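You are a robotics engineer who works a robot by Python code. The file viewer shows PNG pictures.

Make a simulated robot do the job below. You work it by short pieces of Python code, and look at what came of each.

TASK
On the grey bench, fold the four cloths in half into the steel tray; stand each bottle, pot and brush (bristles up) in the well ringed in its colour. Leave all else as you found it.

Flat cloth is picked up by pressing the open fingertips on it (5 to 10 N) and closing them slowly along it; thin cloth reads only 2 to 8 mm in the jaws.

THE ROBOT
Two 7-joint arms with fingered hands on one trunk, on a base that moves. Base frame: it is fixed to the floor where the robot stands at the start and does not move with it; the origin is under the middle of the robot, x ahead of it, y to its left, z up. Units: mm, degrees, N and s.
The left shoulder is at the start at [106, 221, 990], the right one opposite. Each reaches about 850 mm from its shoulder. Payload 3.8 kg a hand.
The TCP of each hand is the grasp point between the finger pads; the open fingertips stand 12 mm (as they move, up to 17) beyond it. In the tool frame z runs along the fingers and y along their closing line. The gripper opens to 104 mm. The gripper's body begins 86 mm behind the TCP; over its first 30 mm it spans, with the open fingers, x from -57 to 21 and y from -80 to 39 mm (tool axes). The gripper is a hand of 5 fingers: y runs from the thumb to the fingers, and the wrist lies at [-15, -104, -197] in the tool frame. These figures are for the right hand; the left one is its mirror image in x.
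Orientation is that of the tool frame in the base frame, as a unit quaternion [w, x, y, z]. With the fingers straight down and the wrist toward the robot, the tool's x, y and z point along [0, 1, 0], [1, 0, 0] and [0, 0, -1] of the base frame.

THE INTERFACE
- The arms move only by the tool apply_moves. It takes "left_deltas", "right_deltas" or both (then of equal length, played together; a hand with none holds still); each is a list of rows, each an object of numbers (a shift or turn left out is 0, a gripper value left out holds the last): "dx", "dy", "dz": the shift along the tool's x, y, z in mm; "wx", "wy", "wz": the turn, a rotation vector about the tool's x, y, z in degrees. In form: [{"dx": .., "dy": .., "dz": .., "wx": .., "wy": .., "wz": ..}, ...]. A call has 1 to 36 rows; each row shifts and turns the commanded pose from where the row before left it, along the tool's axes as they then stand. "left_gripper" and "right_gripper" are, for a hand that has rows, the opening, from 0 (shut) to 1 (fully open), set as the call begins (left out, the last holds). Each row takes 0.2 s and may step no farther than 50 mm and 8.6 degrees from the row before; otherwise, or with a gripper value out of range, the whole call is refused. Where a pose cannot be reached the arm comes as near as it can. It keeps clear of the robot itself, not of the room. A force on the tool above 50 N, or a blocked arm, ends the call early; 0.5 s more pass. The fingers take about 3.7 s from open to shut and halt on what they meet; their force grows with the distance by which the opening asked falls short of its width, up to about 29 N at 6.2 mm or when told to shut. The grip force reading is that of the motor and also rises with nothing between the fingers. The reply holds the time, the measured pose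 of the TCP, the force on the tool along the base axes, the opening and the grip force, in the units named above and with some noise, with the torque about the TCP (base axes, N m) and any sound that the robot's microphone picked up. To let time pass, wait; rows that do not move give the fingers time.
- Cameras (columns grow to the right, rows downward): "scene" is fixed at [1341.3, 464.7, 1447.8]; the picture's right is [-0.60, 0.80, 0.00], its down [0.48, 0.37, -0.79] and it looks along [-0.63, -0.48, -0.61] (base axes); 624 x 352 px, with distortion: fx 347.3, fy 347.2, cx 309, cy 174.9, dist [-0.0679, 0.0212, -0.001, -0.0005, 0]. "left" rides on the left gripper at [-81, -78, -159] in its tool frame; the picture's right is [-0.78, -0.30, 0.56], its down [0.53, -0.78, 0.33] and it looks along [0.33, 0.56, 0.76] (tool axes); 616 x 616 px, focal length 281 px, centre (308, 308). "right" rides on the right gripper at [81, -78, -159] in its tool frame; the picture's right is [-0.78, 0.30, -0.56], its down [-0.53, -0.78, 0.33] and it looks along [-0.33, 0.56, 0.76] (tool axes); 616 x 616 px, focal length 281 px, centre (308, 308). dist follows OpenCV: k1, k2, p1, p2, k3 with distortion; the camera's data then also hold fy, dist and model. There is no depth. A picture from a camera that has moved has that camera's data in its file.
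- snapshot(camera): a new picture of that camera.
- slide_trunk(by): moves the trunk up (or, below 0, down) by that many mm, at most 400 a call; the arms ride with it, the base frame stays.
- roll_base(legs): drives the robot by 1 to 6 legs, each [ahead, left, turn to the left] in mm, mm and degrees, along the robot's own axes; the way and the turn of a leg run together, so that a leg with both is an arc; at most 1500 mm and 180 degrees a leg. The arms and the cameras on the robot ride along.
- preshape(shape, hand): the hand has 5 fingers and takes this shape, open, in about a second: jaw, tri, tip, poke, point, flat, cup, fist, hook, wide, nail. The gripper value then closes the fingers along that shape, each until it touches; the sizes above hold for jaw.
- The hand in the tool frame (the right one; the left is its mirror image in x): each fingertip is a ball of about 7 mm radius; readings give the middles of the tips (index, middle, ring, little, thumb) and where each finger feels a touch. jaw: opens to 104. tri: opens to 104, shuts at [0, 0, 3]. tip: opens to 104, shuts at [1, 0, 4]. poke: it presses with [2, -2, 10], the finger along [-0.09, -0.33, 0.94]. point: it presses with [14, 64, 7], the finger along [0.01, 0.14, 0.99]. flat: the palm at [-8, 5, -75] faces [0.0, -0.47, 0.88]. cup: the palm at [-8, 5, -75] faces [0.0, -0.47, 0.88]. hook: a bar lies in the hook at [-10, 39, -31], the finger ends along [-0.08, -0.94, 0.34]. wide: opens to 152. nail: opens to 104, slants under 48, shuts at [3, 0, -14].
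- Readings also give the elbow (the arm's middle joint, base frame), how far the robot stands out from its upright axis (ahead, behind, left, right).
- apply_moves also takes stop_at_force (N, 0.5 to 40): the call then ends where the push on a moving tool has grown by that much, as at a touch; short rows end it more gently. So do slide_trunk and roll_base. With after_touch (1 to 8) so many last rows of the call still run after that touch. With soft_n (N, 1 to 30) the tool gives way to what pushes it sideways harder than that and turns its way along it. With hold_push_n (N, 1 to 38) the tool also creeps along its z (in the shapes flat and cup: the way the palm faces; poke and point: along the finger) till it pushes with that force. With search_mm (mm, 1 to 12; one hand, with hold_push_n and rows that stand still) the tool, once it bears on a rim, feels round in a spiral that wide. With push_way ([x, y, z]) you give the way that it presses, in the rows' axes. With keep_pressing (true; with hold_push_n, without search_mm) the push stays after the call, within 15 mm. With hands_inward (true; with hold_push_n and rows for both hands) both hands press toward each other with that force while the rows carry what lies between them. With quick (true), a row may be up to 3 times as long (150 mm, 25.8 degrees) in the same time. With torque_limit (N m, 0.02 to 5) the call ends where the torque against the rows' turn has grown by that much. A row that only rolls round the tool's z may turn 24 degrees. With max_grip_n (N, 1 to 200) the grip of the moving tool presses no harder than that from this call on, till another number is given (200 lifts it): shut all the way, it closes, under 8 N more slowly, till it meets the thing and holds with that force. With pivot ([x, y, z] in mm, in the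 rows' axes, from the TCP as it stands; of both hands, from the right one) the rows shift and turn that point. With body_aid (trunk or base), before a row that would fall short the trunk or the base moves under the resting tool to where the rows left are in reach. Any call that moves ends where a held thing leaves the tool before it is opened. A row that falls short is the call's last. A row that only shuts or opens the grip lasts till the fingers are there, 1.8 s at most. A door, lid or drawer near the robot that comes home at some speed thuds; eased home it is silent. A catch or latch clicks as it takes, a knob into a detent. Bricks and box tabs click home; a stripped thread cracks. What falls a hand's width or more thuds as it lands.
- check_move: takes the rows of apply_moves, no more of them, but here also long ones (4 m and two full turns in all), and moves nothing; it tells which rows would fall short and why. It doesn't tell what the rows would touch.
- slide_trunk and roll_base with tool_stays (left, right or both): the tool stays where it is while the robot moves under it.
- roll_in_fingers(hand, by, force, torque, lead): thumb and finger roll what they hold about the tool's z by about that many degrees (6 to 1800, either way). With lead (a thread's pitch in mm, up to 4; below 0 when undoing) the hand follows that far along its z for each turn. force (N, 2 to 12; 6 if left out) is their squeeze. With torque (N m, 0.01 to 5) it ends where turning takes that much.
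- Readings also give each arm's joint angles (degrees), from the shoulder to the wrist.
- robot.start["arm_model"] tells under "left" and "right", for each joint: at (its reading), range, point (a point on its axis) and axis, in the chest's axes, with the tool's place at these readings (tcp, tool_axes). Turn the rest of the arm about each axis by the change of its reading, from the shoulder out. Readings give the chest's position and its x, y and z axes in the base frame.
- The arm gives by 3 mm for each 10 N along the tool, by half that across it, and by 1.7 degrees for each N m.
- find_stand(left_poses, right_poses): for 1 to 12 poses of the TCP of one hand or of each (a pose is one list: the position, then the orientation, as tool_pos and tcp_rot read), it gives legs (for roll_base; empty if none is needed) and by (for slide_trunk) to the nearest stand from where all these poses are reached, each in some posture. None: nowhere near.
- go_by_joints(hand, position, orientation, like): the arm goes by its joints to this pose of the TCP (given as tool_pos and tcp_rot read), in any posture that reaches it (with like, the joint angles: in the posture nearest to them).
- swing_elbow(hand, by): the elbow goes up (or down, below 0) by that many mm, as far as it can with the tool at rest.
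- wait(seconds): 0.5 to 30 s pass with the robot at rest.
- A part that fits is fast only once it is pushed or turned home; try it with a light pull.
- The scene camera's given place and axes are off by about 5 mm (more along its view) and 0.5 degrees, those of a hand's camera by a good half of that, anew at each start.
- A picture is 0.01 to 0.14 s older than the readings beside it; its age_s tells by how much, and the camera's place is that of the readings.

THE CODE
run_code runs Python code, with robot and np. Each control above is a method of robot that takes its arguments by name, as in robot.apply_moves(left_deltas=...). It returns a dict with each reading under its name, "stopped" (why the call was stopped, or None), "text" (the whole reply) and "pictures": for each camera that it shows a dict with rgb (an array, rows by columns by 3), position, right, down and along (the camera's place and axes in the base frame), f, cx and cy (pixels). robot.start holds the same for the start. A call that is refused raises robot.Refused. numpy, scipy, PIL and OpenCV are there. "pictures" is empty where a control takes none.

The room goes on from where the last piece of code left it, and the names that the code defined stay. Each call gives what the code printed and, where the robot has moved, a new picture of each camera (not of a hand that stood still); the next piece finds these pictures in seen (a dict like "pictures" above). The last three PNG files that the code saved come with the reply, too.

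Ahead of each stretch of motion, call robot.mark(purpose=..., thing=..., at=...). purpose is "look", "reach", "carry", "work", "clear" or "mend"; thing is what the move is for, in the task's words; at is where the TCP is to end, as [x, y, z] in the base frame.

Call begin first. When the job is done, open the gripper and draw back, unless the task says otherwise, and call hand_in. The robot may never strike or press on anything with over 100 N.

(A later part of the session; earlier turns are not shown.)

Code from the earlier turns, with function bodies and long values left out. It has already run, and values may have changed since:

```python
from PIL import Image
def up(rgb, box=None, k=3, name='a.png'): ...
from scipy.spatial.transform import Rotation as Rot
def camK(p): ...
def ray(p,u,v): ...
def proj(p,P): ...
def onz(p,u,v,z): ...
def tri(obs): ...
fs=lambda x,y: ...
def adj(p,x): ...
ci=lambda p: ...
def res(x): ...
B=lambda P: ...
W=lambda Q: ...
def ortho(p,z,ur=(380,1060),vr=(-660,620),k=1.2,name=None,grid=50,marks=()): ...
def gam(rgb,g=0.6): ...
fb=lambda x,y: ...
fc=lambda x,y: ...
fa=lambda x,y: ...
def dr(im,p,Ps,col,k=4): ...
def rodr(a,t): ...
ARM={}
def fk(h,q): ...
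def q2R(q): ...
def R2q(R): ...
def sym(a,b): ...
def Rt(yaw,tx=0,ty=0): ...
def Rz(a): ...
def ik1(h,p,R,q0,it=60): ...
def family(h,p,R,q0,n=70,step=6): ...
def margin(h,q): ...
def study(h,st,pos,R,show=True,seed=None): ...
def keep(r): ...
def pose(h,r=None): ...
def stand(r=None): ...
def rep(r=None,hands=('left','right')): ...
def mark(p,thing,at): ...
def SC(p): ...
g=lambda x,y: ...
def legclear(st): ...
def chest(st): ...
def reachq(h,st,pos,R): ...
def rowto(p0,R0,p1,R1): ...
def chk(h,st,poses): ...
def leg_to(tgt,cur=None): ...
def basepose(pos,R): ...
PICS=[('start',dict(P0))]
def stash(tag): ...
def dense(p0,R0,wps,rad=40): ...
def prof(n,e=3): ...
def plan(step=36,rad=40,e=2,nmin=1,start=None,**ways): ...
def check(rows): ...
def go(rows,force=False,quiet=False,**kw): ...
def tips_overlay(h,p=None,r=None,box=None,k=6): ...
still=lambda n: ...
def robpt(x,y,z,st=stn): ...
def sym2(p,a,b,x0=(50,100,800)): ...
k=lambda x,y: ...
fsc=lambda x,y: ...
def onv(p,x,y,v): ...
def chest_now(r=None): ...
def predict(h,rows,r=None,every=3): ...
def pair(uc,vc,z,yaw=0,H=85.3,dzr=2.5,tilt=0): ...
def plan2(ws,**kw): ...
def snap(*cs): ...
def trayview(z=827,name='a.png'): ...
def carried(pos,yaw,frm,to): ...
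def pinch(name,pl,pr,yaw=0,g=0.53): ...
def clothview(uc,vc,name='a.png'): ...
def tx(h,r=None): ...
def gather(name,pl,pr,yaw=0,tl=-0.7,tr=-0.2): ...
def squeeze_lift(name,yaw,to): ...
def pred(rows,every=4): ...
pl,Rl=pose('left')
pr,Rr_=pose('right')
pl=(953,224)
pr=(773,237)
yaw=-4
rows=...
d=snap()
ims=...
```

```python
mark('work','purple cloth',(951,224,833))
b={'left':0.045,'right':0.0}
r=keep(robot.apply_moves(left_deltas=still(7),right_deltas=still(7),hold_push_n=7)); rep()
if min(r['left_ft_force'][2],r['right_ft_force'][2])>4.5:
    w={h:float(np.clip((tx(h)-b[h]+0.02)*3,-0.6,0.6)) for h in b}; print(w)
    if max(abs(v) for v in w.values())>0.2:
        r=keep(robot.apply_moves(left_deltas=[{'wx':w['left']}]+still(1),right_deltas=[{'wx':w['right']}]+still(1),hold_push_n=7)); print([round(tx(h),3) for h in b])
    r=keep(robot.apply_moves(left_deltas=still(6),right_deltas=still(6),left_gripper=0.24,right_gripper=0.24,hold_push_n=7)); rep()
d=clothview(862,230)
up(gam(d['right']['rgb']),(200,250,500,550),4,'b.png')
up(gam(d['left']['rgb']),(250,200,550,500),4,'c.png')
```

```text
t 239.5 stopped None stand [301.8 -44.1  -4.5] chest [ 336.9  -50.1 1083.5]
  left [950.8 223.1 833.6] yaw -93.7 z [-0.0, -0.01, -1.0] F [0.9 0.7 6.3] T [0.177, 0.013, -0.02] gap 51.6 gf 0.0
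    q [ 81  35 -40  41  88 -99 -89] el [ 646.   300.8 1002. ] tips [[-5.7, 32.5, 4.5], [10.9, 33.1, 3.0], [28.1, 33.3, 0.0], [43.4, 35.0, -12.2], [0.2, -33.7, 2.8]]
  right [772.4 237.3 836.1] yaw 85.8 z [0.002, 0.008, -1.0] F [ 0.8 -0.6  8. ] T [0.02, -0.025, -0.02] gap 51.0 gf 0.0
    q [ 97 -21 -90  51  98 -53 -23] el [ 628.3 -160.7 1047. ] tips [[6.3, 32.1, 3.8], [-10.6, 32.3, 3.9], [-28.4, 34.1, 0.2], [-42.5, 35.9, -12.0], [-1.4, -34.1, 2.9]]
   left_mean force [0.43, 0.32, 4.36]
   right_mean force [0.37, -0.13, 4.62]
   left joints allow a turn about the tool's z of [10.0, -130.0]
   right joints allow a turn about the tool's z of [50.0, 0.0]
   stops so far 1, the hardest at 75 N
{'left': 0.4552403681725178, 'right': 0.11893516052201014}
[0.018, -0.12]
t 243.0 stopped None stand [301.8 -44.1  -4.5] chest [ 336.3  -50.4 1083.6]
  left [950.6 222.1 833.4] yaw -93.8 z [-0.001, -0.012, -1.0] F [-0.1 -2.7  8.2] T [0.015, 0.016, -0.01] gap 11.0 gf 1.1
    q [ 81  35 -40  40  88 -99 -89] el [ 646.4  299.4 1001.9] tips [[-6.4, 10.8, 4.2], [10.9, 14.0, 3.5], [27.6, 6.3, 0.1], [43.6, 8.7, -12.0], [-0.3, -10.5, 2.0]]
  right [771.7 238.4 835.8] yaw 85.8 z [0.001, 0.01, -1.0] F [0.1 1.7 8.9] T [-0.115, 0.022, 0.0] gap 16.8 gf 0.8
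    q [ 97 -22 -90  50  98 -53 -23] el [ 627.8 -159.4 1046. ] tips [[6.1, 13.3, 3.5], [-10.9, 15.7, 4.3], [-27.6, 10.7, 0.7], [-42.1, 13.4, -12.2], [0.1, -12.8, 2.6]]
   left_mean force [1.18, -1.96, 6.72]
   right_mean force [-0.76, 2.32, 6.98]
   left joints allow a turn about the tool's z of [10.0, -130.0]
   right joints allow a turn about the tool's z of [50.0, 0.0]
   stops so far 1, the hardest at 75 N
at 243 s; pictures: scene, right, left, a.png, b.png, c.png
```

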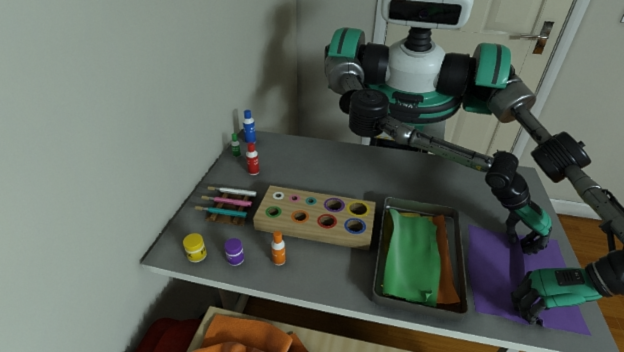

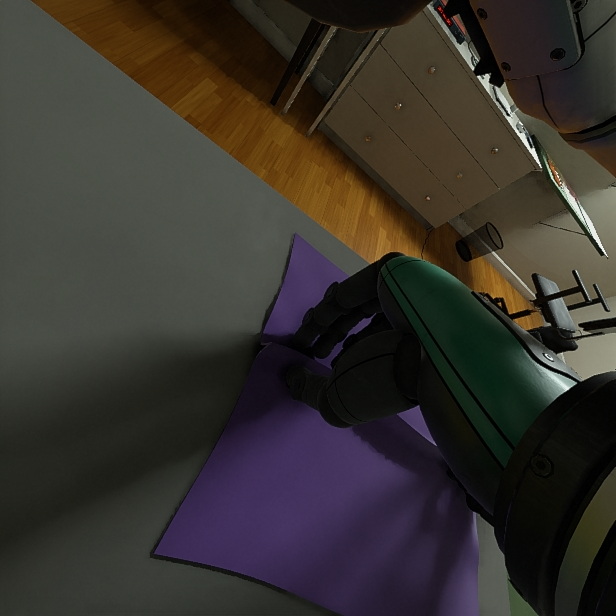

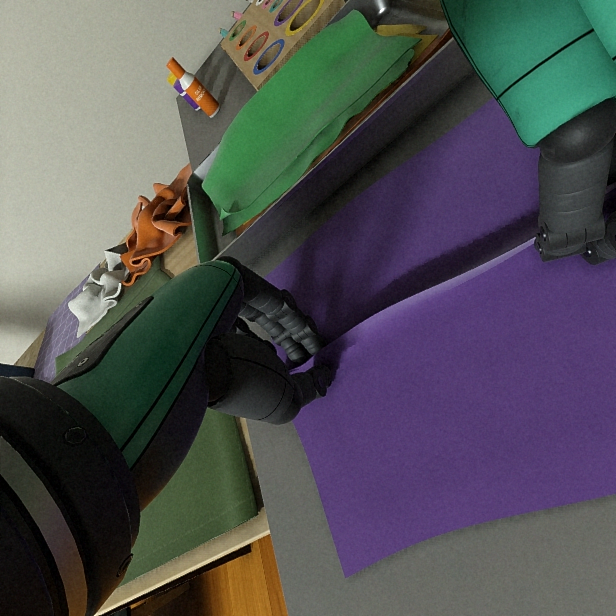

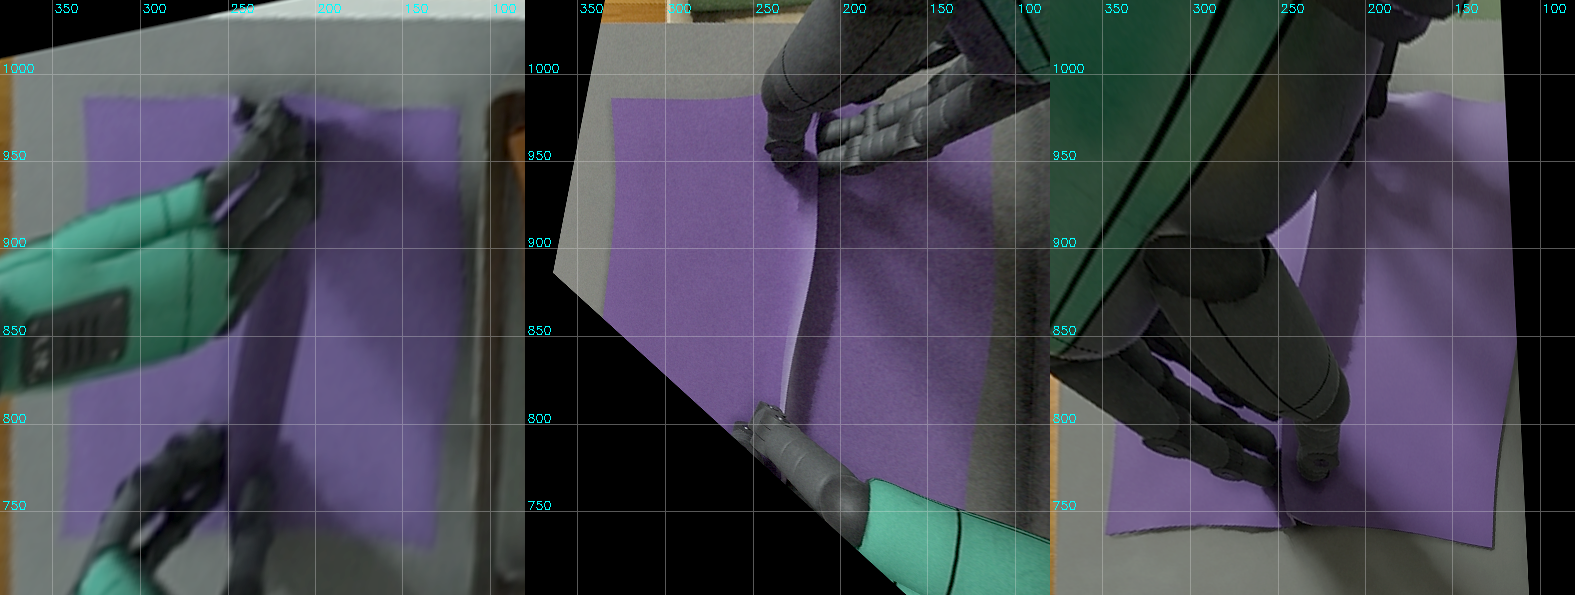

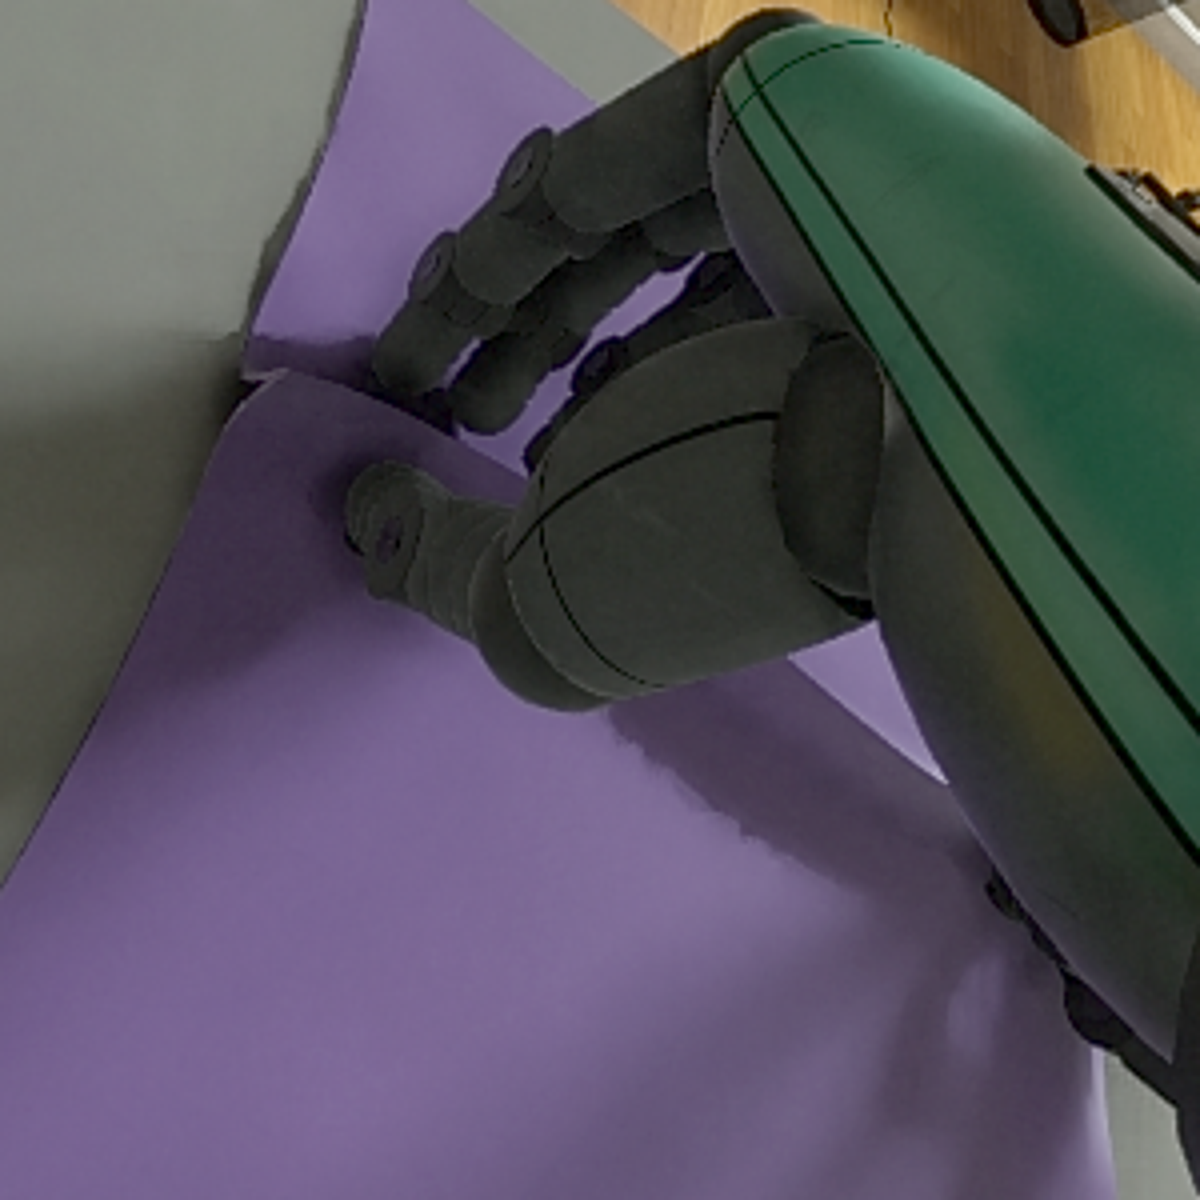

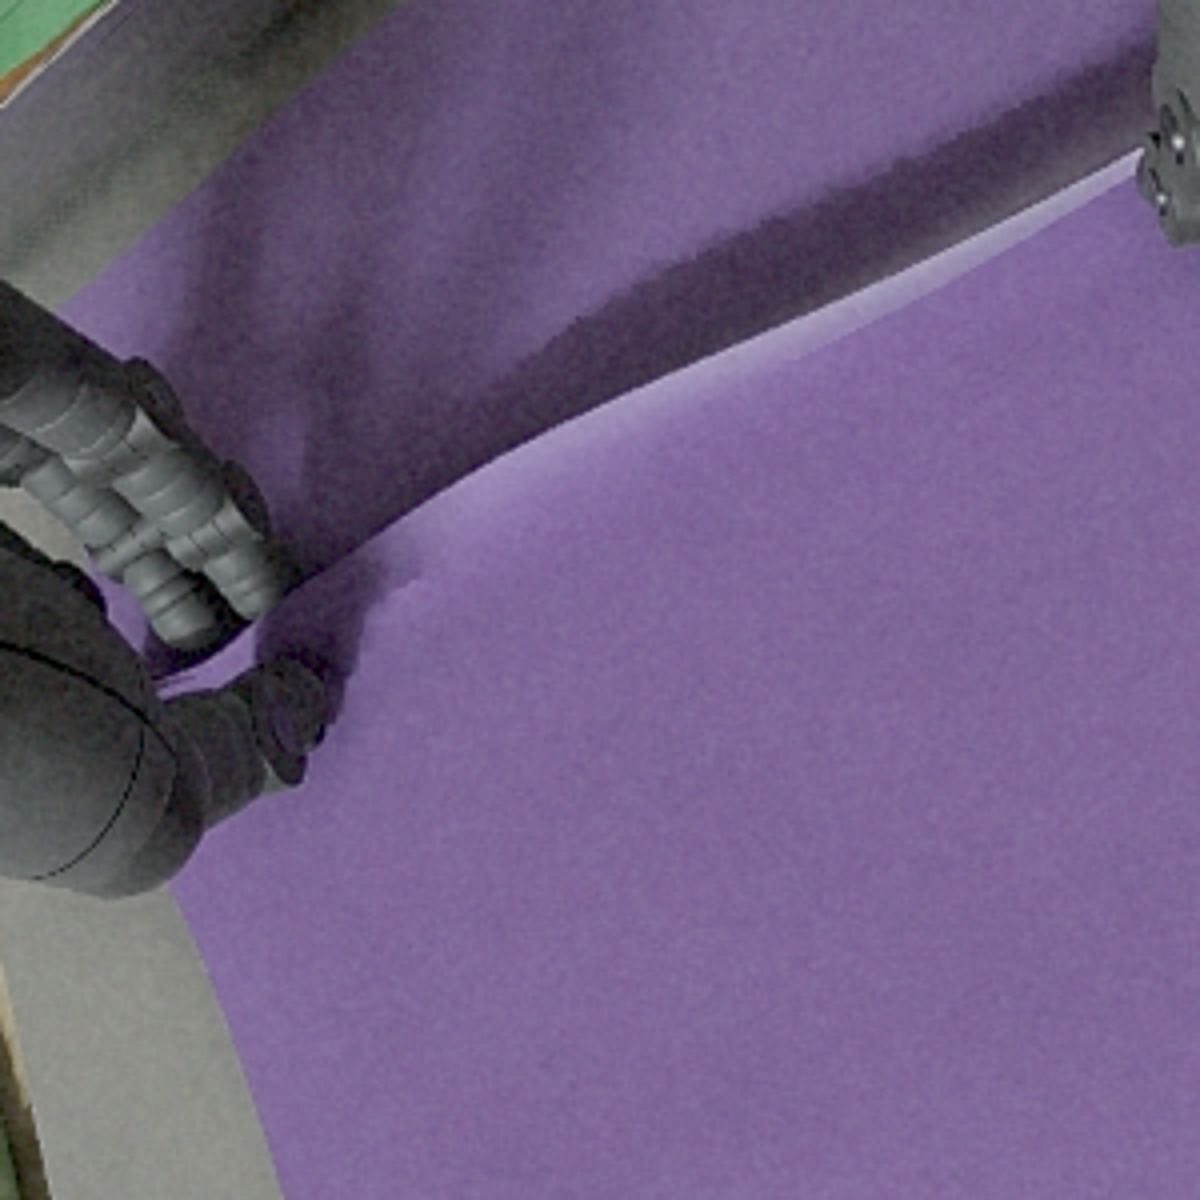

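```python
r=keep(robot.apply_moves(left_deltas=[{'dz':-3.4}],right_deltas=[{'dz':-3.8}])); rep()
r=keep(robot.apply_moves(left_deltas=still(5),right_deltas=still(5),left_gripper=0,right_gripper=0,max_grip_n=14)); rep()
d=snap()
Image.fromarray(np.hstack([tips_overlay('left',d['left']),tips_overlay('right',d['right'])])).save('b.png')
if min(r['left_finger_gap'],r['right_finger_gap'])>1.5 and not r['stopped']:
    mark('carry','purple cloth',(951,218,880))
    pl,_=pose('left'); pr,_=pose('right')
    go(plan(step=12,left=[((pl[0]-0.3,pl[1]-3,880),Rt(-94))],right=[((pr[0]+0.3,pr[1]-5,882),Rt(86))]))
d=clothview(862,230)
Image.fromarray(np.hstack([gam(d['left']['rgb']),gam(d['right']['rgb'])])).save('c.png')
```

```text
t 243.9 stopped None stand [301.8 -44.1  -4.5] chest [ 337.4  -49.9 1083.3]
  left [950.7 222.9 833.7] yaw -93.8 z [-0.002, -0.01, -1.0] F [ 0.3 -1.6  4.2] T [0.007, -0.019, -0.0] gap 10.7 gf 1.0
    q [ 81  35 -40  41  88 -99 -89] el [ 645.9  300.6 1001.9] tips [[-5.5, 11.4, 3.6], [11.2, 13.1, 2.8], [27.6, 6.3, 0.1], [43.6, 8.7, -12.0], [-0.6, -12.2, 2.7]]
  right [772.6 237.2 836.6] yaw 85.8 z [0.001, 0.004, -1.0] F [-0.8  0.2  1.4] T [-0.029, 0.021, 0.0] gap 16.2 gf 0.1
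    q [ 97 -22 -90  51  98 -53 -23] el [ 628.4 -160.6 1047.1] tips [[6.2, 15.0, 4.3], [-10.6, 15.0, 3.8], [-27.6, 10.7, 0.7], [-43.3, 11.8, -11.8], [-0.5, -13.7, 2.6]]
   left joints allow a turn about the tool's z of [10.0, -130.0]
   right joints allow a turn about the tool's z of [50.0, 0.0]
   stops so far 1, the hardest at 75 N
t 245.6 stopped None stand [301.8 -44.1  -4.5] chest [ 337.2  -50.  1083.5]
  left [950.5 222.7 833.7] yaw -93.8 z [-0.002, -0.01, -1.0] F [-0.5 -2.3  4.9] T [0.008, -0.051, 0.019] gap 4.9 gf 14.0
    q [ 81  35 -40  41  88 -99 -89] el [ 645.9  300.6 1001.9] tips [[-6.3, 7.8, 4.3], [10.6, 9.7, 2.5], [27.5, 3.7, -0.3], [43.1, 6.0, -12.0], [-0.8, -5.6, 1.8]]
  right [772.2 237.1 836.6] yaw 85.8 z [0.0, 0.002, -1.0] F [-0.  -0.1  1.8] T [0.0, 0.0, 0.0] gap 5.2 gf 14.1
    q [ 97 -22 -90  51  98 -53 -23] el [ 628.4 -160.6 1047.1] tips [[4.9, 10.1, 4.2], [-10.7, 8.2, 3.6], [-28.4, 5.0, 0.0], [-42.4, 6.9, -11.9], [-0.3, -3.5, 1.5]]
   left_mean force [0.69, -1.83, 4.03]
   right_mean force [0.0, -0.01, 1.27]
   left joints allow a turn about the tool's z of [10.0, -130.0]
   right joints allow a turn about the tool's z of [50.0, 0.0]
   stops so far 1, the hardest at 75 N
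t 247.5 stopped None stand [301.8 -44.1  -4.5] chest [ 338.4  -49.4 1083.2]
  left [951.4 220.3 878. ] yaw -93.8 z [0.003, 0.003, -1.0] F [-0.4 -0.2  0.2] T [0.05, 0.008, 0.0] gap 1.2 gf 13.4
    q [  84   36  -39   43   88 -103  -84] el [ 649.1  302.6 1017. ] tips [[-6.3, 7.8, 4.3], [11.1, 7.2, 3.3], [28.0, 1.2, -0.4], [43.6, 4.4, -11.6], [-1.6, -5.1, 2.5]]
  right [773.8 232.5 880.5] yaw 85.8 z [0.0, 0.002, -1.0] F [ 0.4  0.1 -0.1] T [0.009, 0.003, 0.01] gap 4.1 gf 14.3
    q [101 -20 -86  53  98 -57 -21] el [ 632.2 -166.9 1066.9] tips [[7.2, 9.8, 3.9], [-10.7, 8.2, 3.6], [-27.8, 3.9, -0.1], [-42.5, 6.3, -11.9], [0.9, -3.3, 0.7]]
   left joints allow a turn about the tool's z of [10.0, -130.0]
   right joints allow a turn about the tool's z of [60.0, 0.0]
   stops so far 1, the hardest at 75 N
at 248 s; pictures: scene, right, left, b.png, a.png, c.png
```

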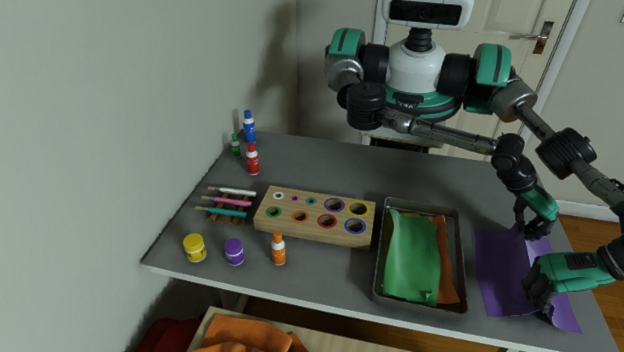

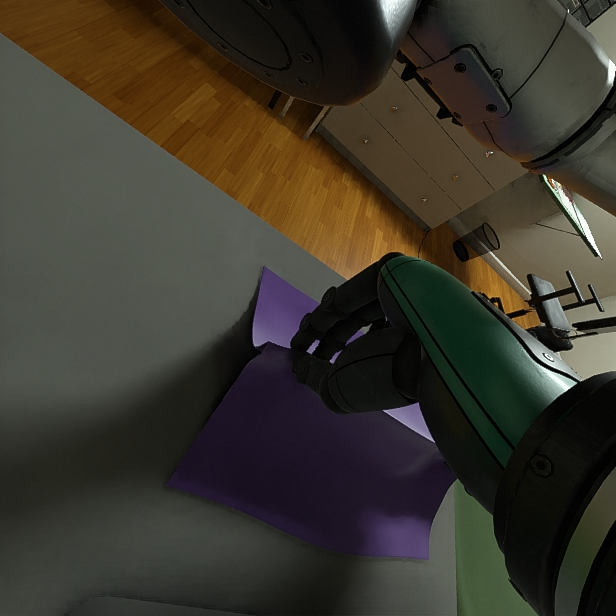

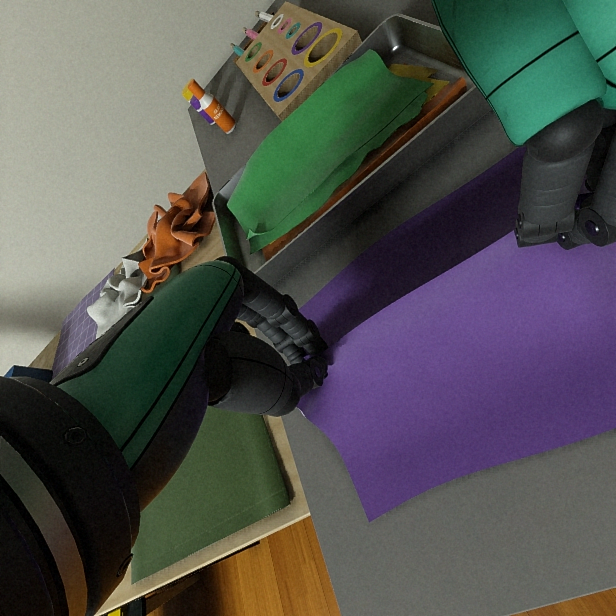

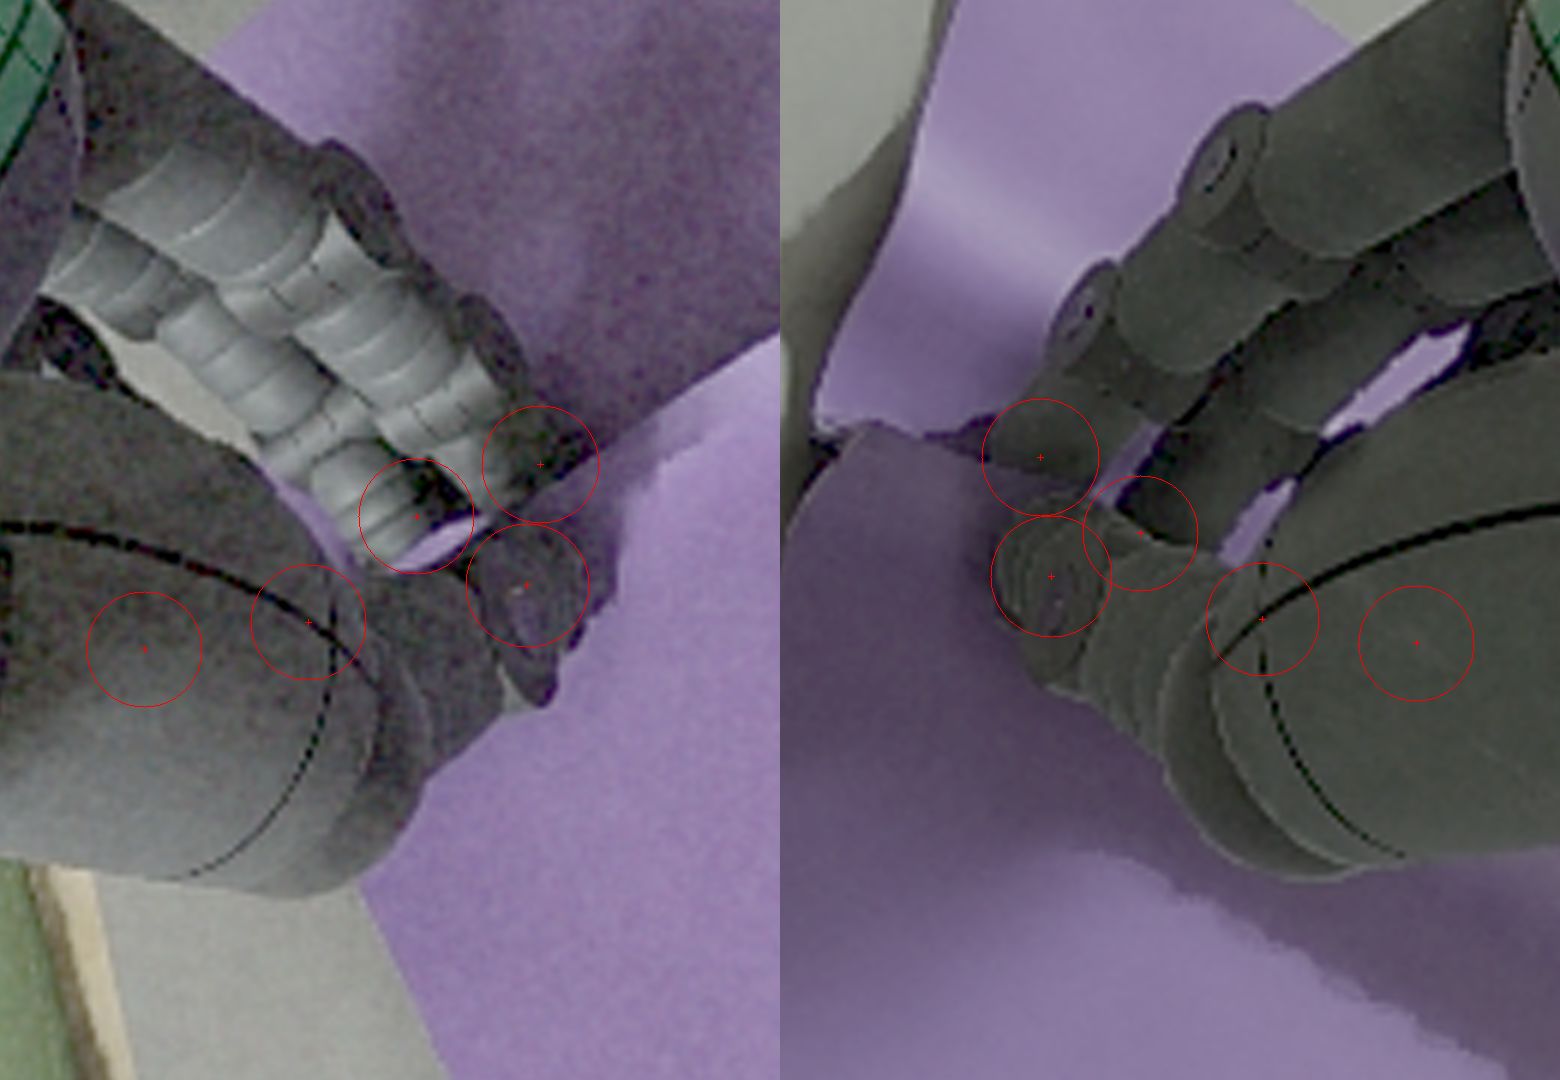

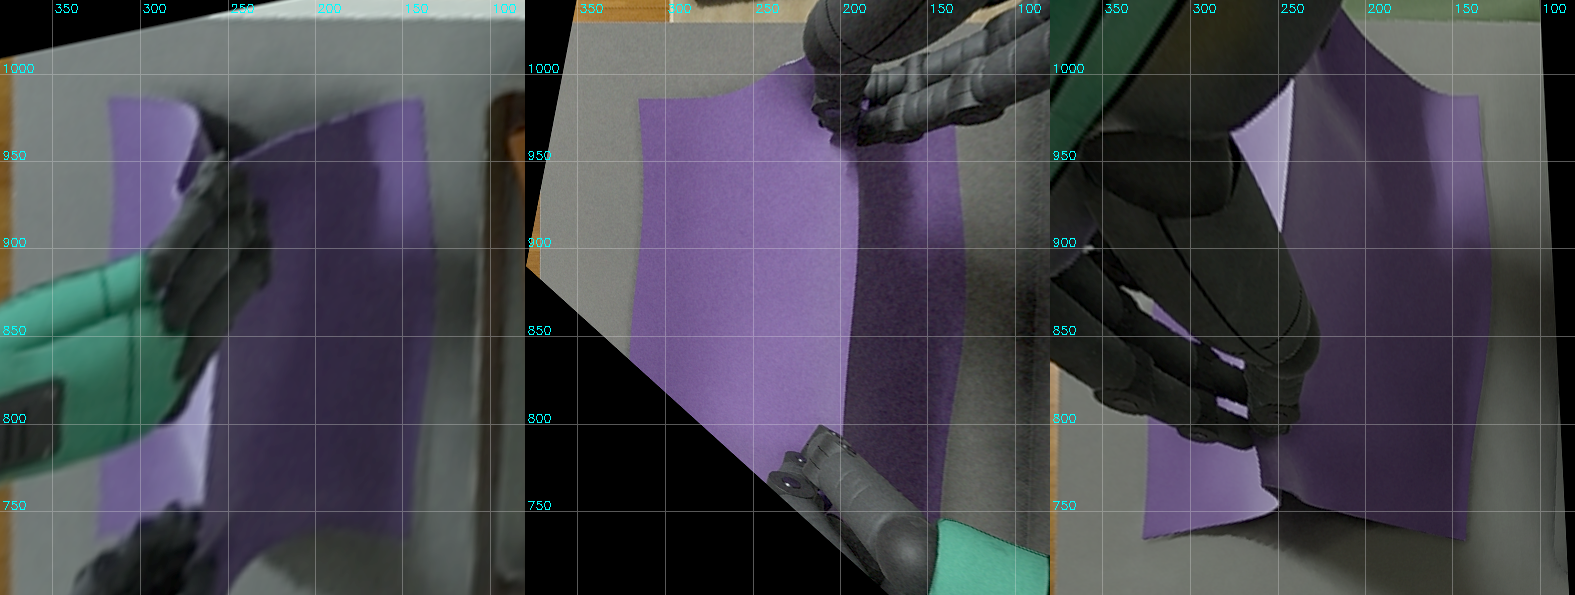

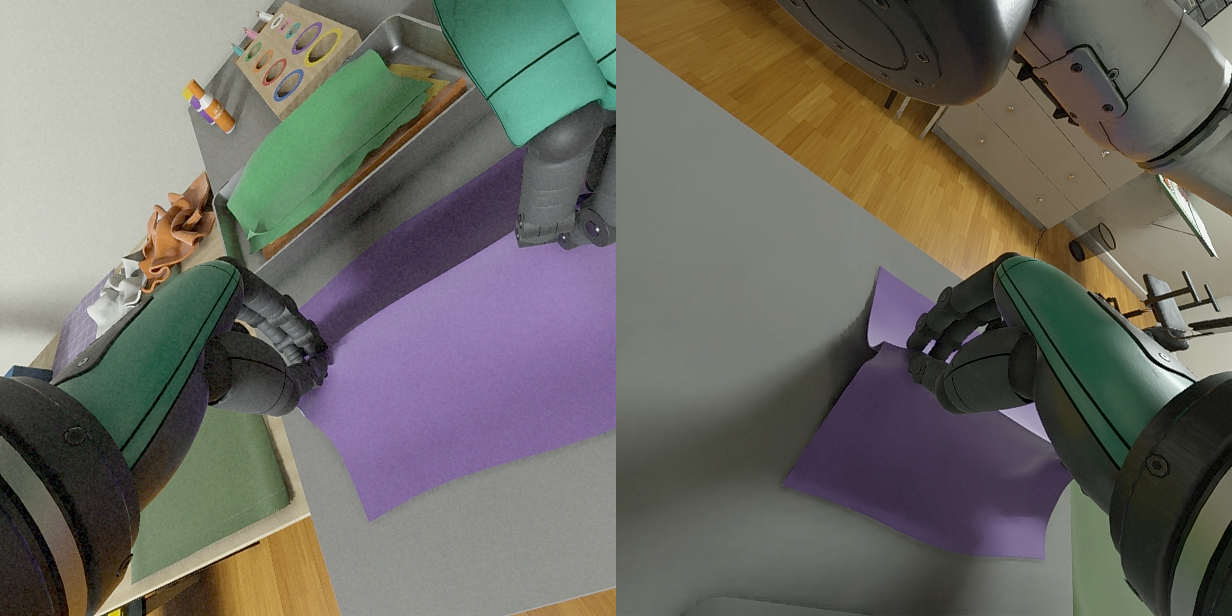

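```python
H=88.4
ws=[(862.5,214,945,dict(H=H,yaw=-4)),(862,170,1000,dict(H=H,yaw=-3)),(861,50,1004,dict(H=H,yaw=-1)),(860,-62,1000,dict(H=H,yaw=0))]
rows=plan2(ws,step=28,rad=45)
print(len(rows['left_deltas'])); pred(rows,5)
mark('carry','purple cloth',(948,-62,1000))
r=go(rows)
d=snap()
Image.fromarray(np.hstack([gam(d['left']['rgb']),gam(d['right']['rgb'])])).save('b.png')
up(gam(d['scene']['rgb']),(320,130,520,320),5,'c.png')
ims=[ortho(p,885,ur=(690,1040),vr=(-130,110),k=2.1) for p in (SC(d['scene']),d['left'],d['right'])]
Image.fromarray(gam(np.hstack(ims),0.7)).save('a.png')
```

```text
16
left 0 [951.3 218.8 886.5] [  85   36  -39   43   88 -103  -84] el [ 650.  302. 1020.] wr [ 973.  321. 1084.]
left 5 [950.3 167.7 990.2] [  96   31  -39   45   88 -109  -72] el [ 666.  279. 1063.] wr [ 971.  271. 1187.]
left 10 [ 949.3   42.3 1003.2] [  95   21  -41   51   86 -102  -57] el [ 681.  231. 1059.] wr [ 966.  146. 1200.]
left 15 [ 948.4  -62.  1000. ] [ 98   9 -44  45  83 -95 -52] el [ 688.  170. 1069.] wr [ 963.   42. 1197.]
right 0 [773.9 230.9 889.3] [102 -20 -86  53  99 -58 -21] el [ 633. -168. 1071.] wr [ 781.  125. 1086.]
right 5 [773.8 175.5 993.7] [111 -10 -78  64 103 -67 -18] el [ 644. -219. 1118.] wr [ 783.   70. 1191.]
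right 10 [ 772.6   45.4 1005.7] [108  14 -75  86 107 -72 -21] el [ 643. -340. 1108.] wr [ 786.  -59. 1203.]
right 15 [ 771.6  -62.  1002.5] [105  32 -72  96 111 -76 -28] el [ 611. -423. 1091.] wr [ 787. -166. 1200.]
t 251.7 stopped None stand [301.8 -44.1  -4.5] chest [ 338.5  -49.4 1083. ]
  left [947.8 -62.2 999.7] yaw -90.1 z [-0.007, -0.003, -1.0] F [ 0.2 -0.2  0.3] T [0.066, -0.025, 0.029] gap 1.2 gf 14.4
    q [ 98   9 -44  45  83 -95 -52] el [ 688.1  169.9 1069.1] tips [[-5.9, 6.9, 3.2], [11.1, 7.2, 3.3], [28.0, 1.2, -0.4], [43.6, 4.4, -11.6], [-1.6, -5.1, 2.5]]
  right [ 773.3  -62.1 1003.6] yaw 90.5 z [-0.004, -0.001, -1.0] F [ 0.1  0.2 -0.2] T [0.014, 0.017, 0.0] gap 4.1 gf 14.3
    q [110  32 -78  95 116 -73 -31] el [ 606.1 -424.9 1112.9] tips [[7.2, 9.8, 3.9], [-10.9, 7.6, 3.5], [-27.8, 3.9, -0.1], [-42.5, 6.3, -11.9], [0.9, -3.3, 0.7]]
   left joints allow a turn about the tool's z of [10.0, -160.0]
   right joints allow a turn about the tool's z of [220.0, -100.0]
   stops so far 1, the hardest at 75 N
at 252 s; pictures: scene, right, left, b.png, c.png, a.png
```

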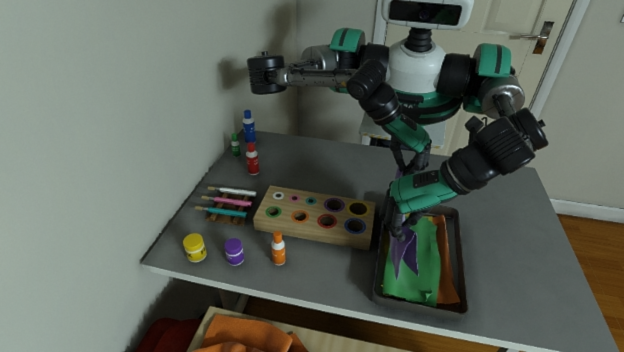

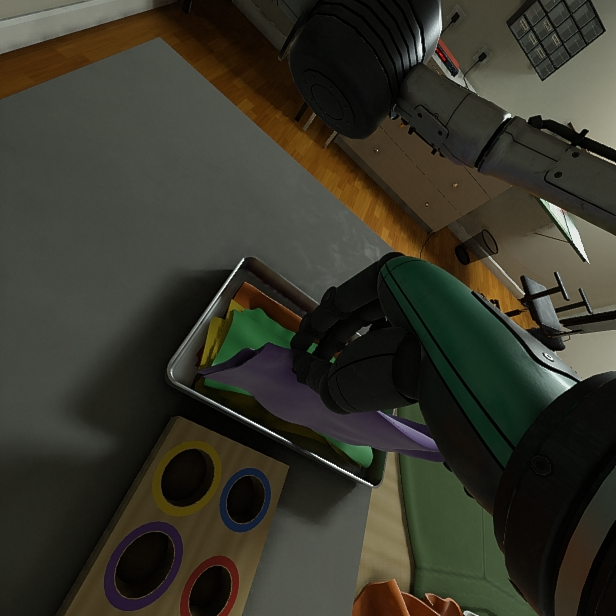

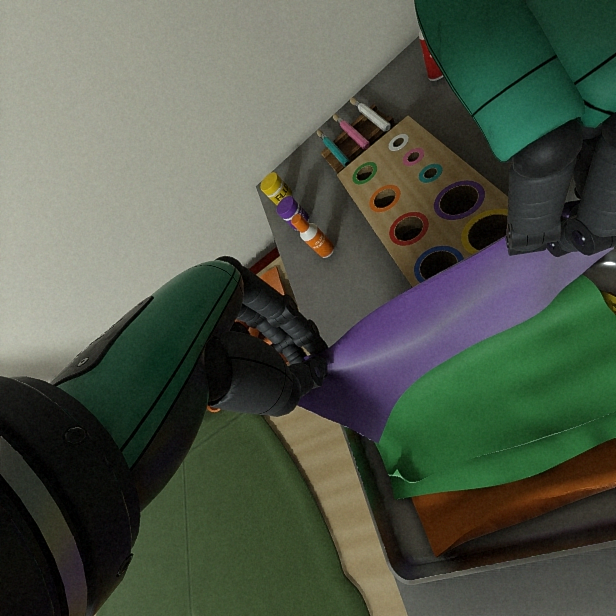

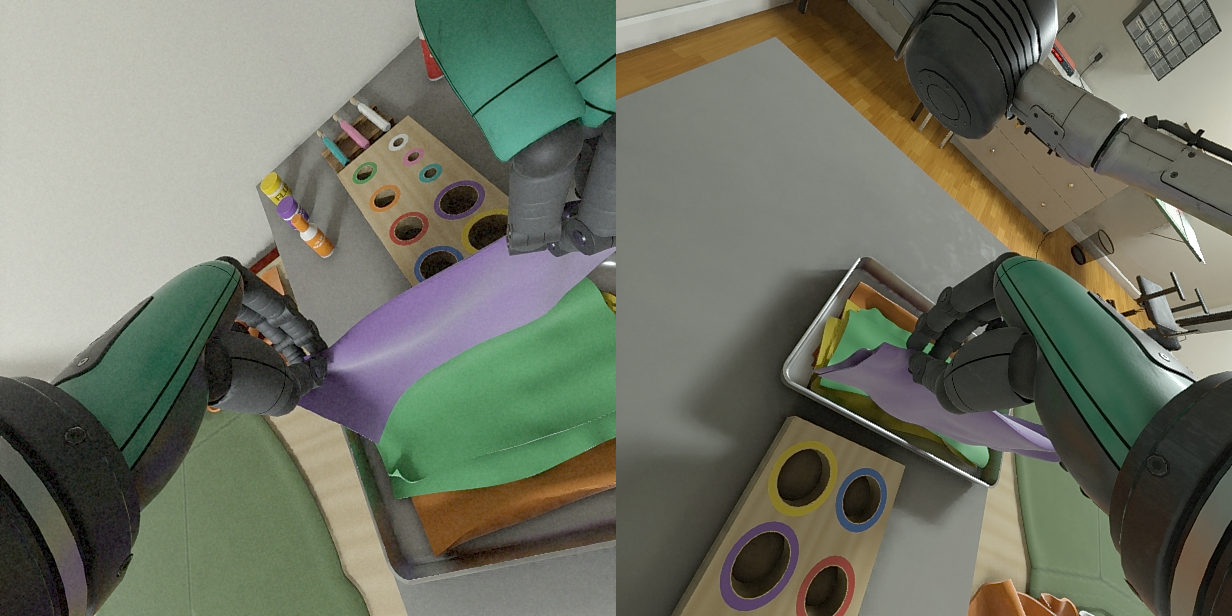

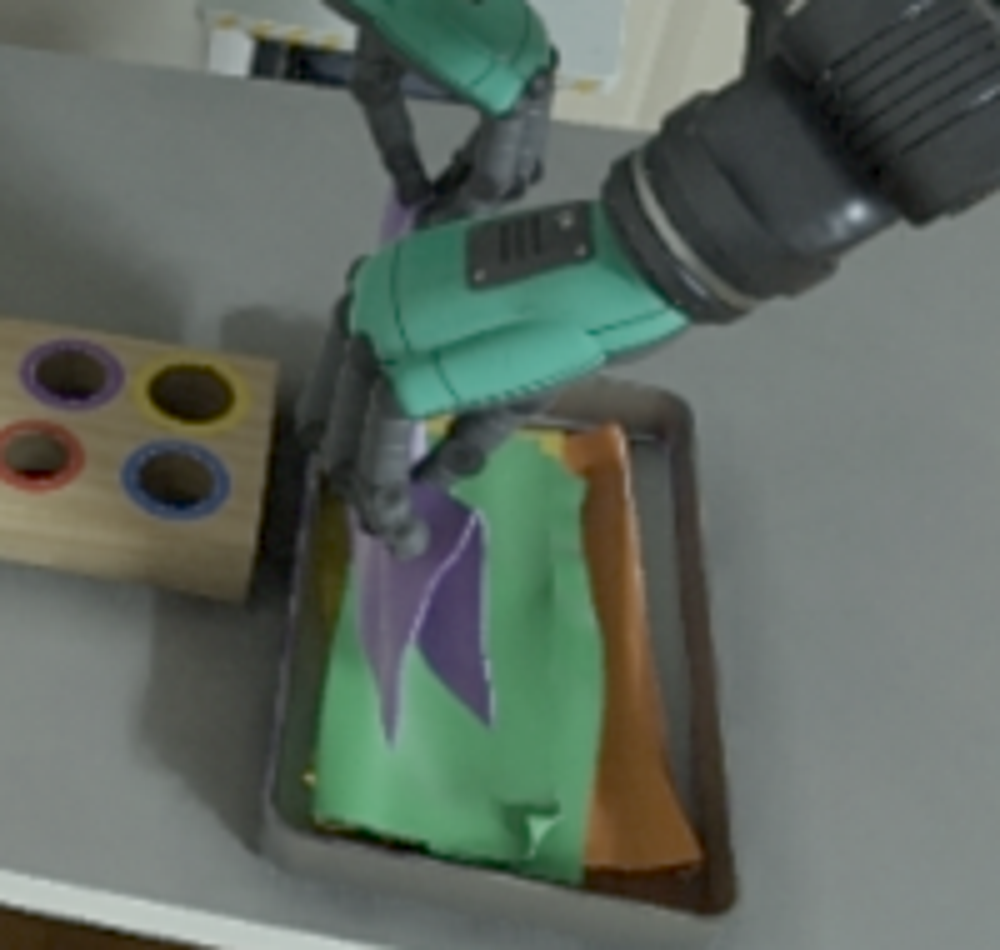

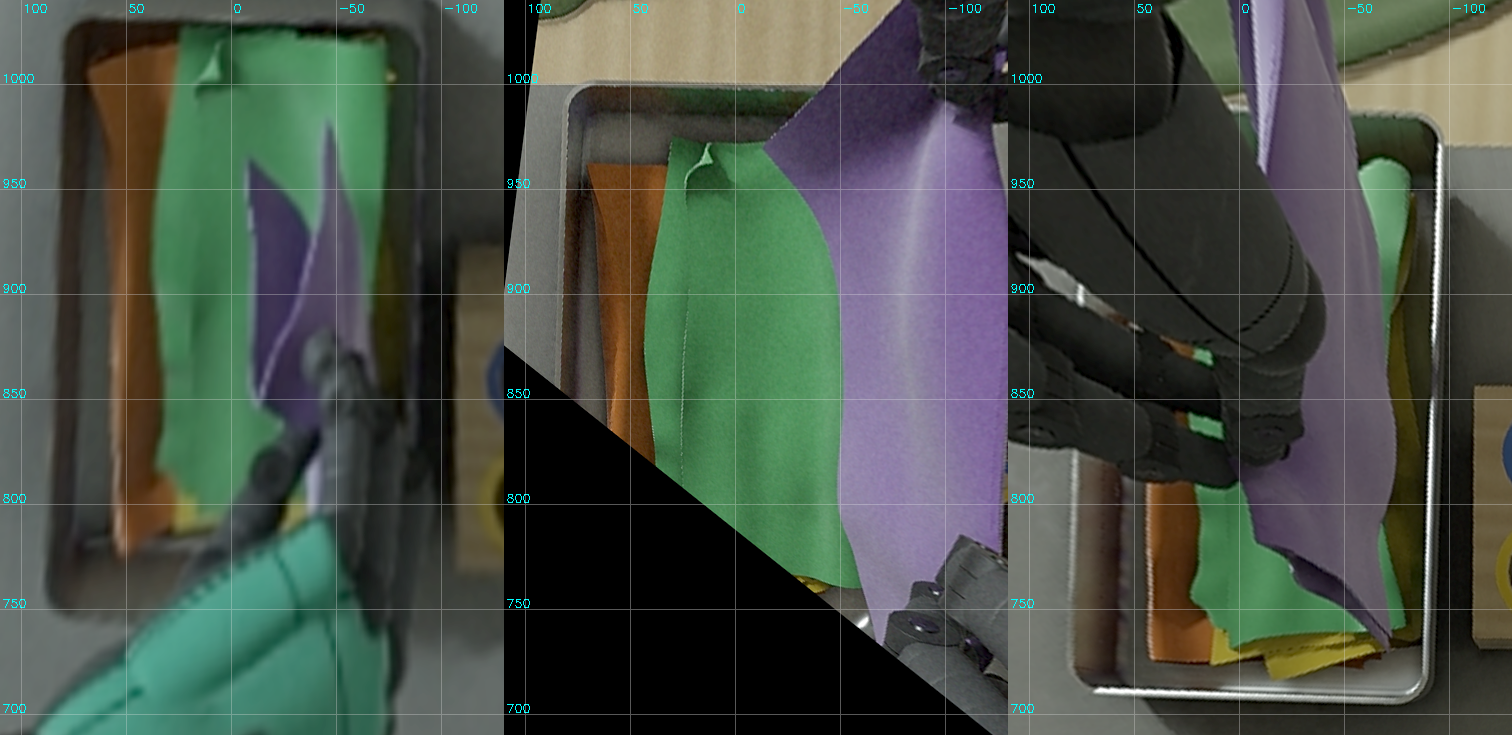

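```python
def pp(uc,vc,z,yaw=0,tilt=-20,xl=-10,H=87.8):
    (a,Ra),(b,Rb)=pair(uc,vc,z,yaw=yaw,H=H,tilt=tilt,dzr=2.5)
    return (a,Ra@Rot.from_rotvec([0,0,np.radians(-xl)]).as_matrix()),(b,Rb)
def plan3(ws,**kw):
    ps=[pp(*w) for w in ws]; return plan(left=[p[0] for p in ps],right=[p[1] for p in ps],**kw)
rows=plan3([(861,-60,984,-2)],step=16)
print(len(rows['left_deltas']),pp(861,-60,984,-2)[0][1].round(2)); pred(rows,5)
mark('work','purple cloth',(948,25,862))
r=go(rows)
d=snap()
Image.fromarray(np.hstack([gam(d['left']['rgb']),gam(d['right']['rgb'])])).save('b.png')
up(gam(d['scene']['rgb']),(320,130,520,320),5,'c.png')
ims=[ortho(p,868,ur=(690,1040),vr=(-130,110),k=2.1) for p in (SC(d['scene']),d['left'],d['right'])]
Image.fromarray(gam(np.hstack(ims),0.7)).save('a.png')
```

```text
10 [[ 1.  -0.2 -0. ]
 [-0.2 -0.9 -0.3]
 [ 0.1  0.3 -0.9]]
left 0 [947.8 -62.2 999. ] [ 98   9 -43  45  84 -95 -52] el [ 689.  171. 1067.] wr [ 965.   45. 1194.]
left 5 [948.4 -62.7 989.9] [ 93  11 -38  45  90 -94 -63] el [ 687.  182. 1044.] wr [ 977.   79. 1160.]
left 9 [948.7 -63.1 984. ] [ 91  11 -34  42  94 -94 -70] el [ 686.  183. 1035.] wr [ 987.   97. 1135.]
right 0 [ 773.3  -61.9 1002.9] [111  32 -78  95 116 -73 -30] el [ 608. -423. 1114.] wr [ 790. -163. 1202.]
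right 5 [773.3 -58.9 992.9] [115  25 -83  92 112 -79 -25] el [ 620. -392. 1137.] wr [ 788. -118. 1208.]
right 9 [773.3 -56.9 986.5] [118  20 -86  89 110 -83 -23] el [ 626. -369. 1149.] wr [ 787.  -88. 1208.]
t 254.5 stopped None stand [301.8 -44.1  -4.5] chest [ 338.5  -49.4 1083. ]
  left [948.6 -62.6 983.9] yaw -102.3 z [-0.009, -0.335, -0.942] F [ 0.1 -0.   0.4] T [0.073, -0.005, 0.003] gap 1.2 gf 14.1
    q [ 90  11 -34  43  94 -94 -70] el [ 684.9  182.4 1034.1] tips [[-5.9, 6.9, 3.2], [11.1, 7.2, 3.3], [28.0, 1.2, -0.4], [43.6, 4.4, -11.6], [-1.6, -5.1, 2.5]]
  right [773.6 -56.9 986.3] yaw 87.7 z [-0.006, -0.345, -0.939] F [-0.1  0.  -0.1] T [-0.005, -0.009, 0.014] gap 4.1 gf 13.9
    q [118  20 -86  89 110 -83 -22] el [ 625.8 -369.1 1149.1] tips [[7.2, 9.8, 3.9], [-10.9, 7.6, 3.5], [-27.8, 3.9, -0.1], [-42.5, 6.3, -11.9], [0.9, -3.3, 0.7]]
   left joints allow a turn about the tool's z of [10.0, -190.0]
   right joints allow a turn about the tool's z of [170.0, -70.0]
   stops so far 1, the hardest at 75 N
at 255 s; pictures: scene, right, left, b.png, c.png, a.png
```

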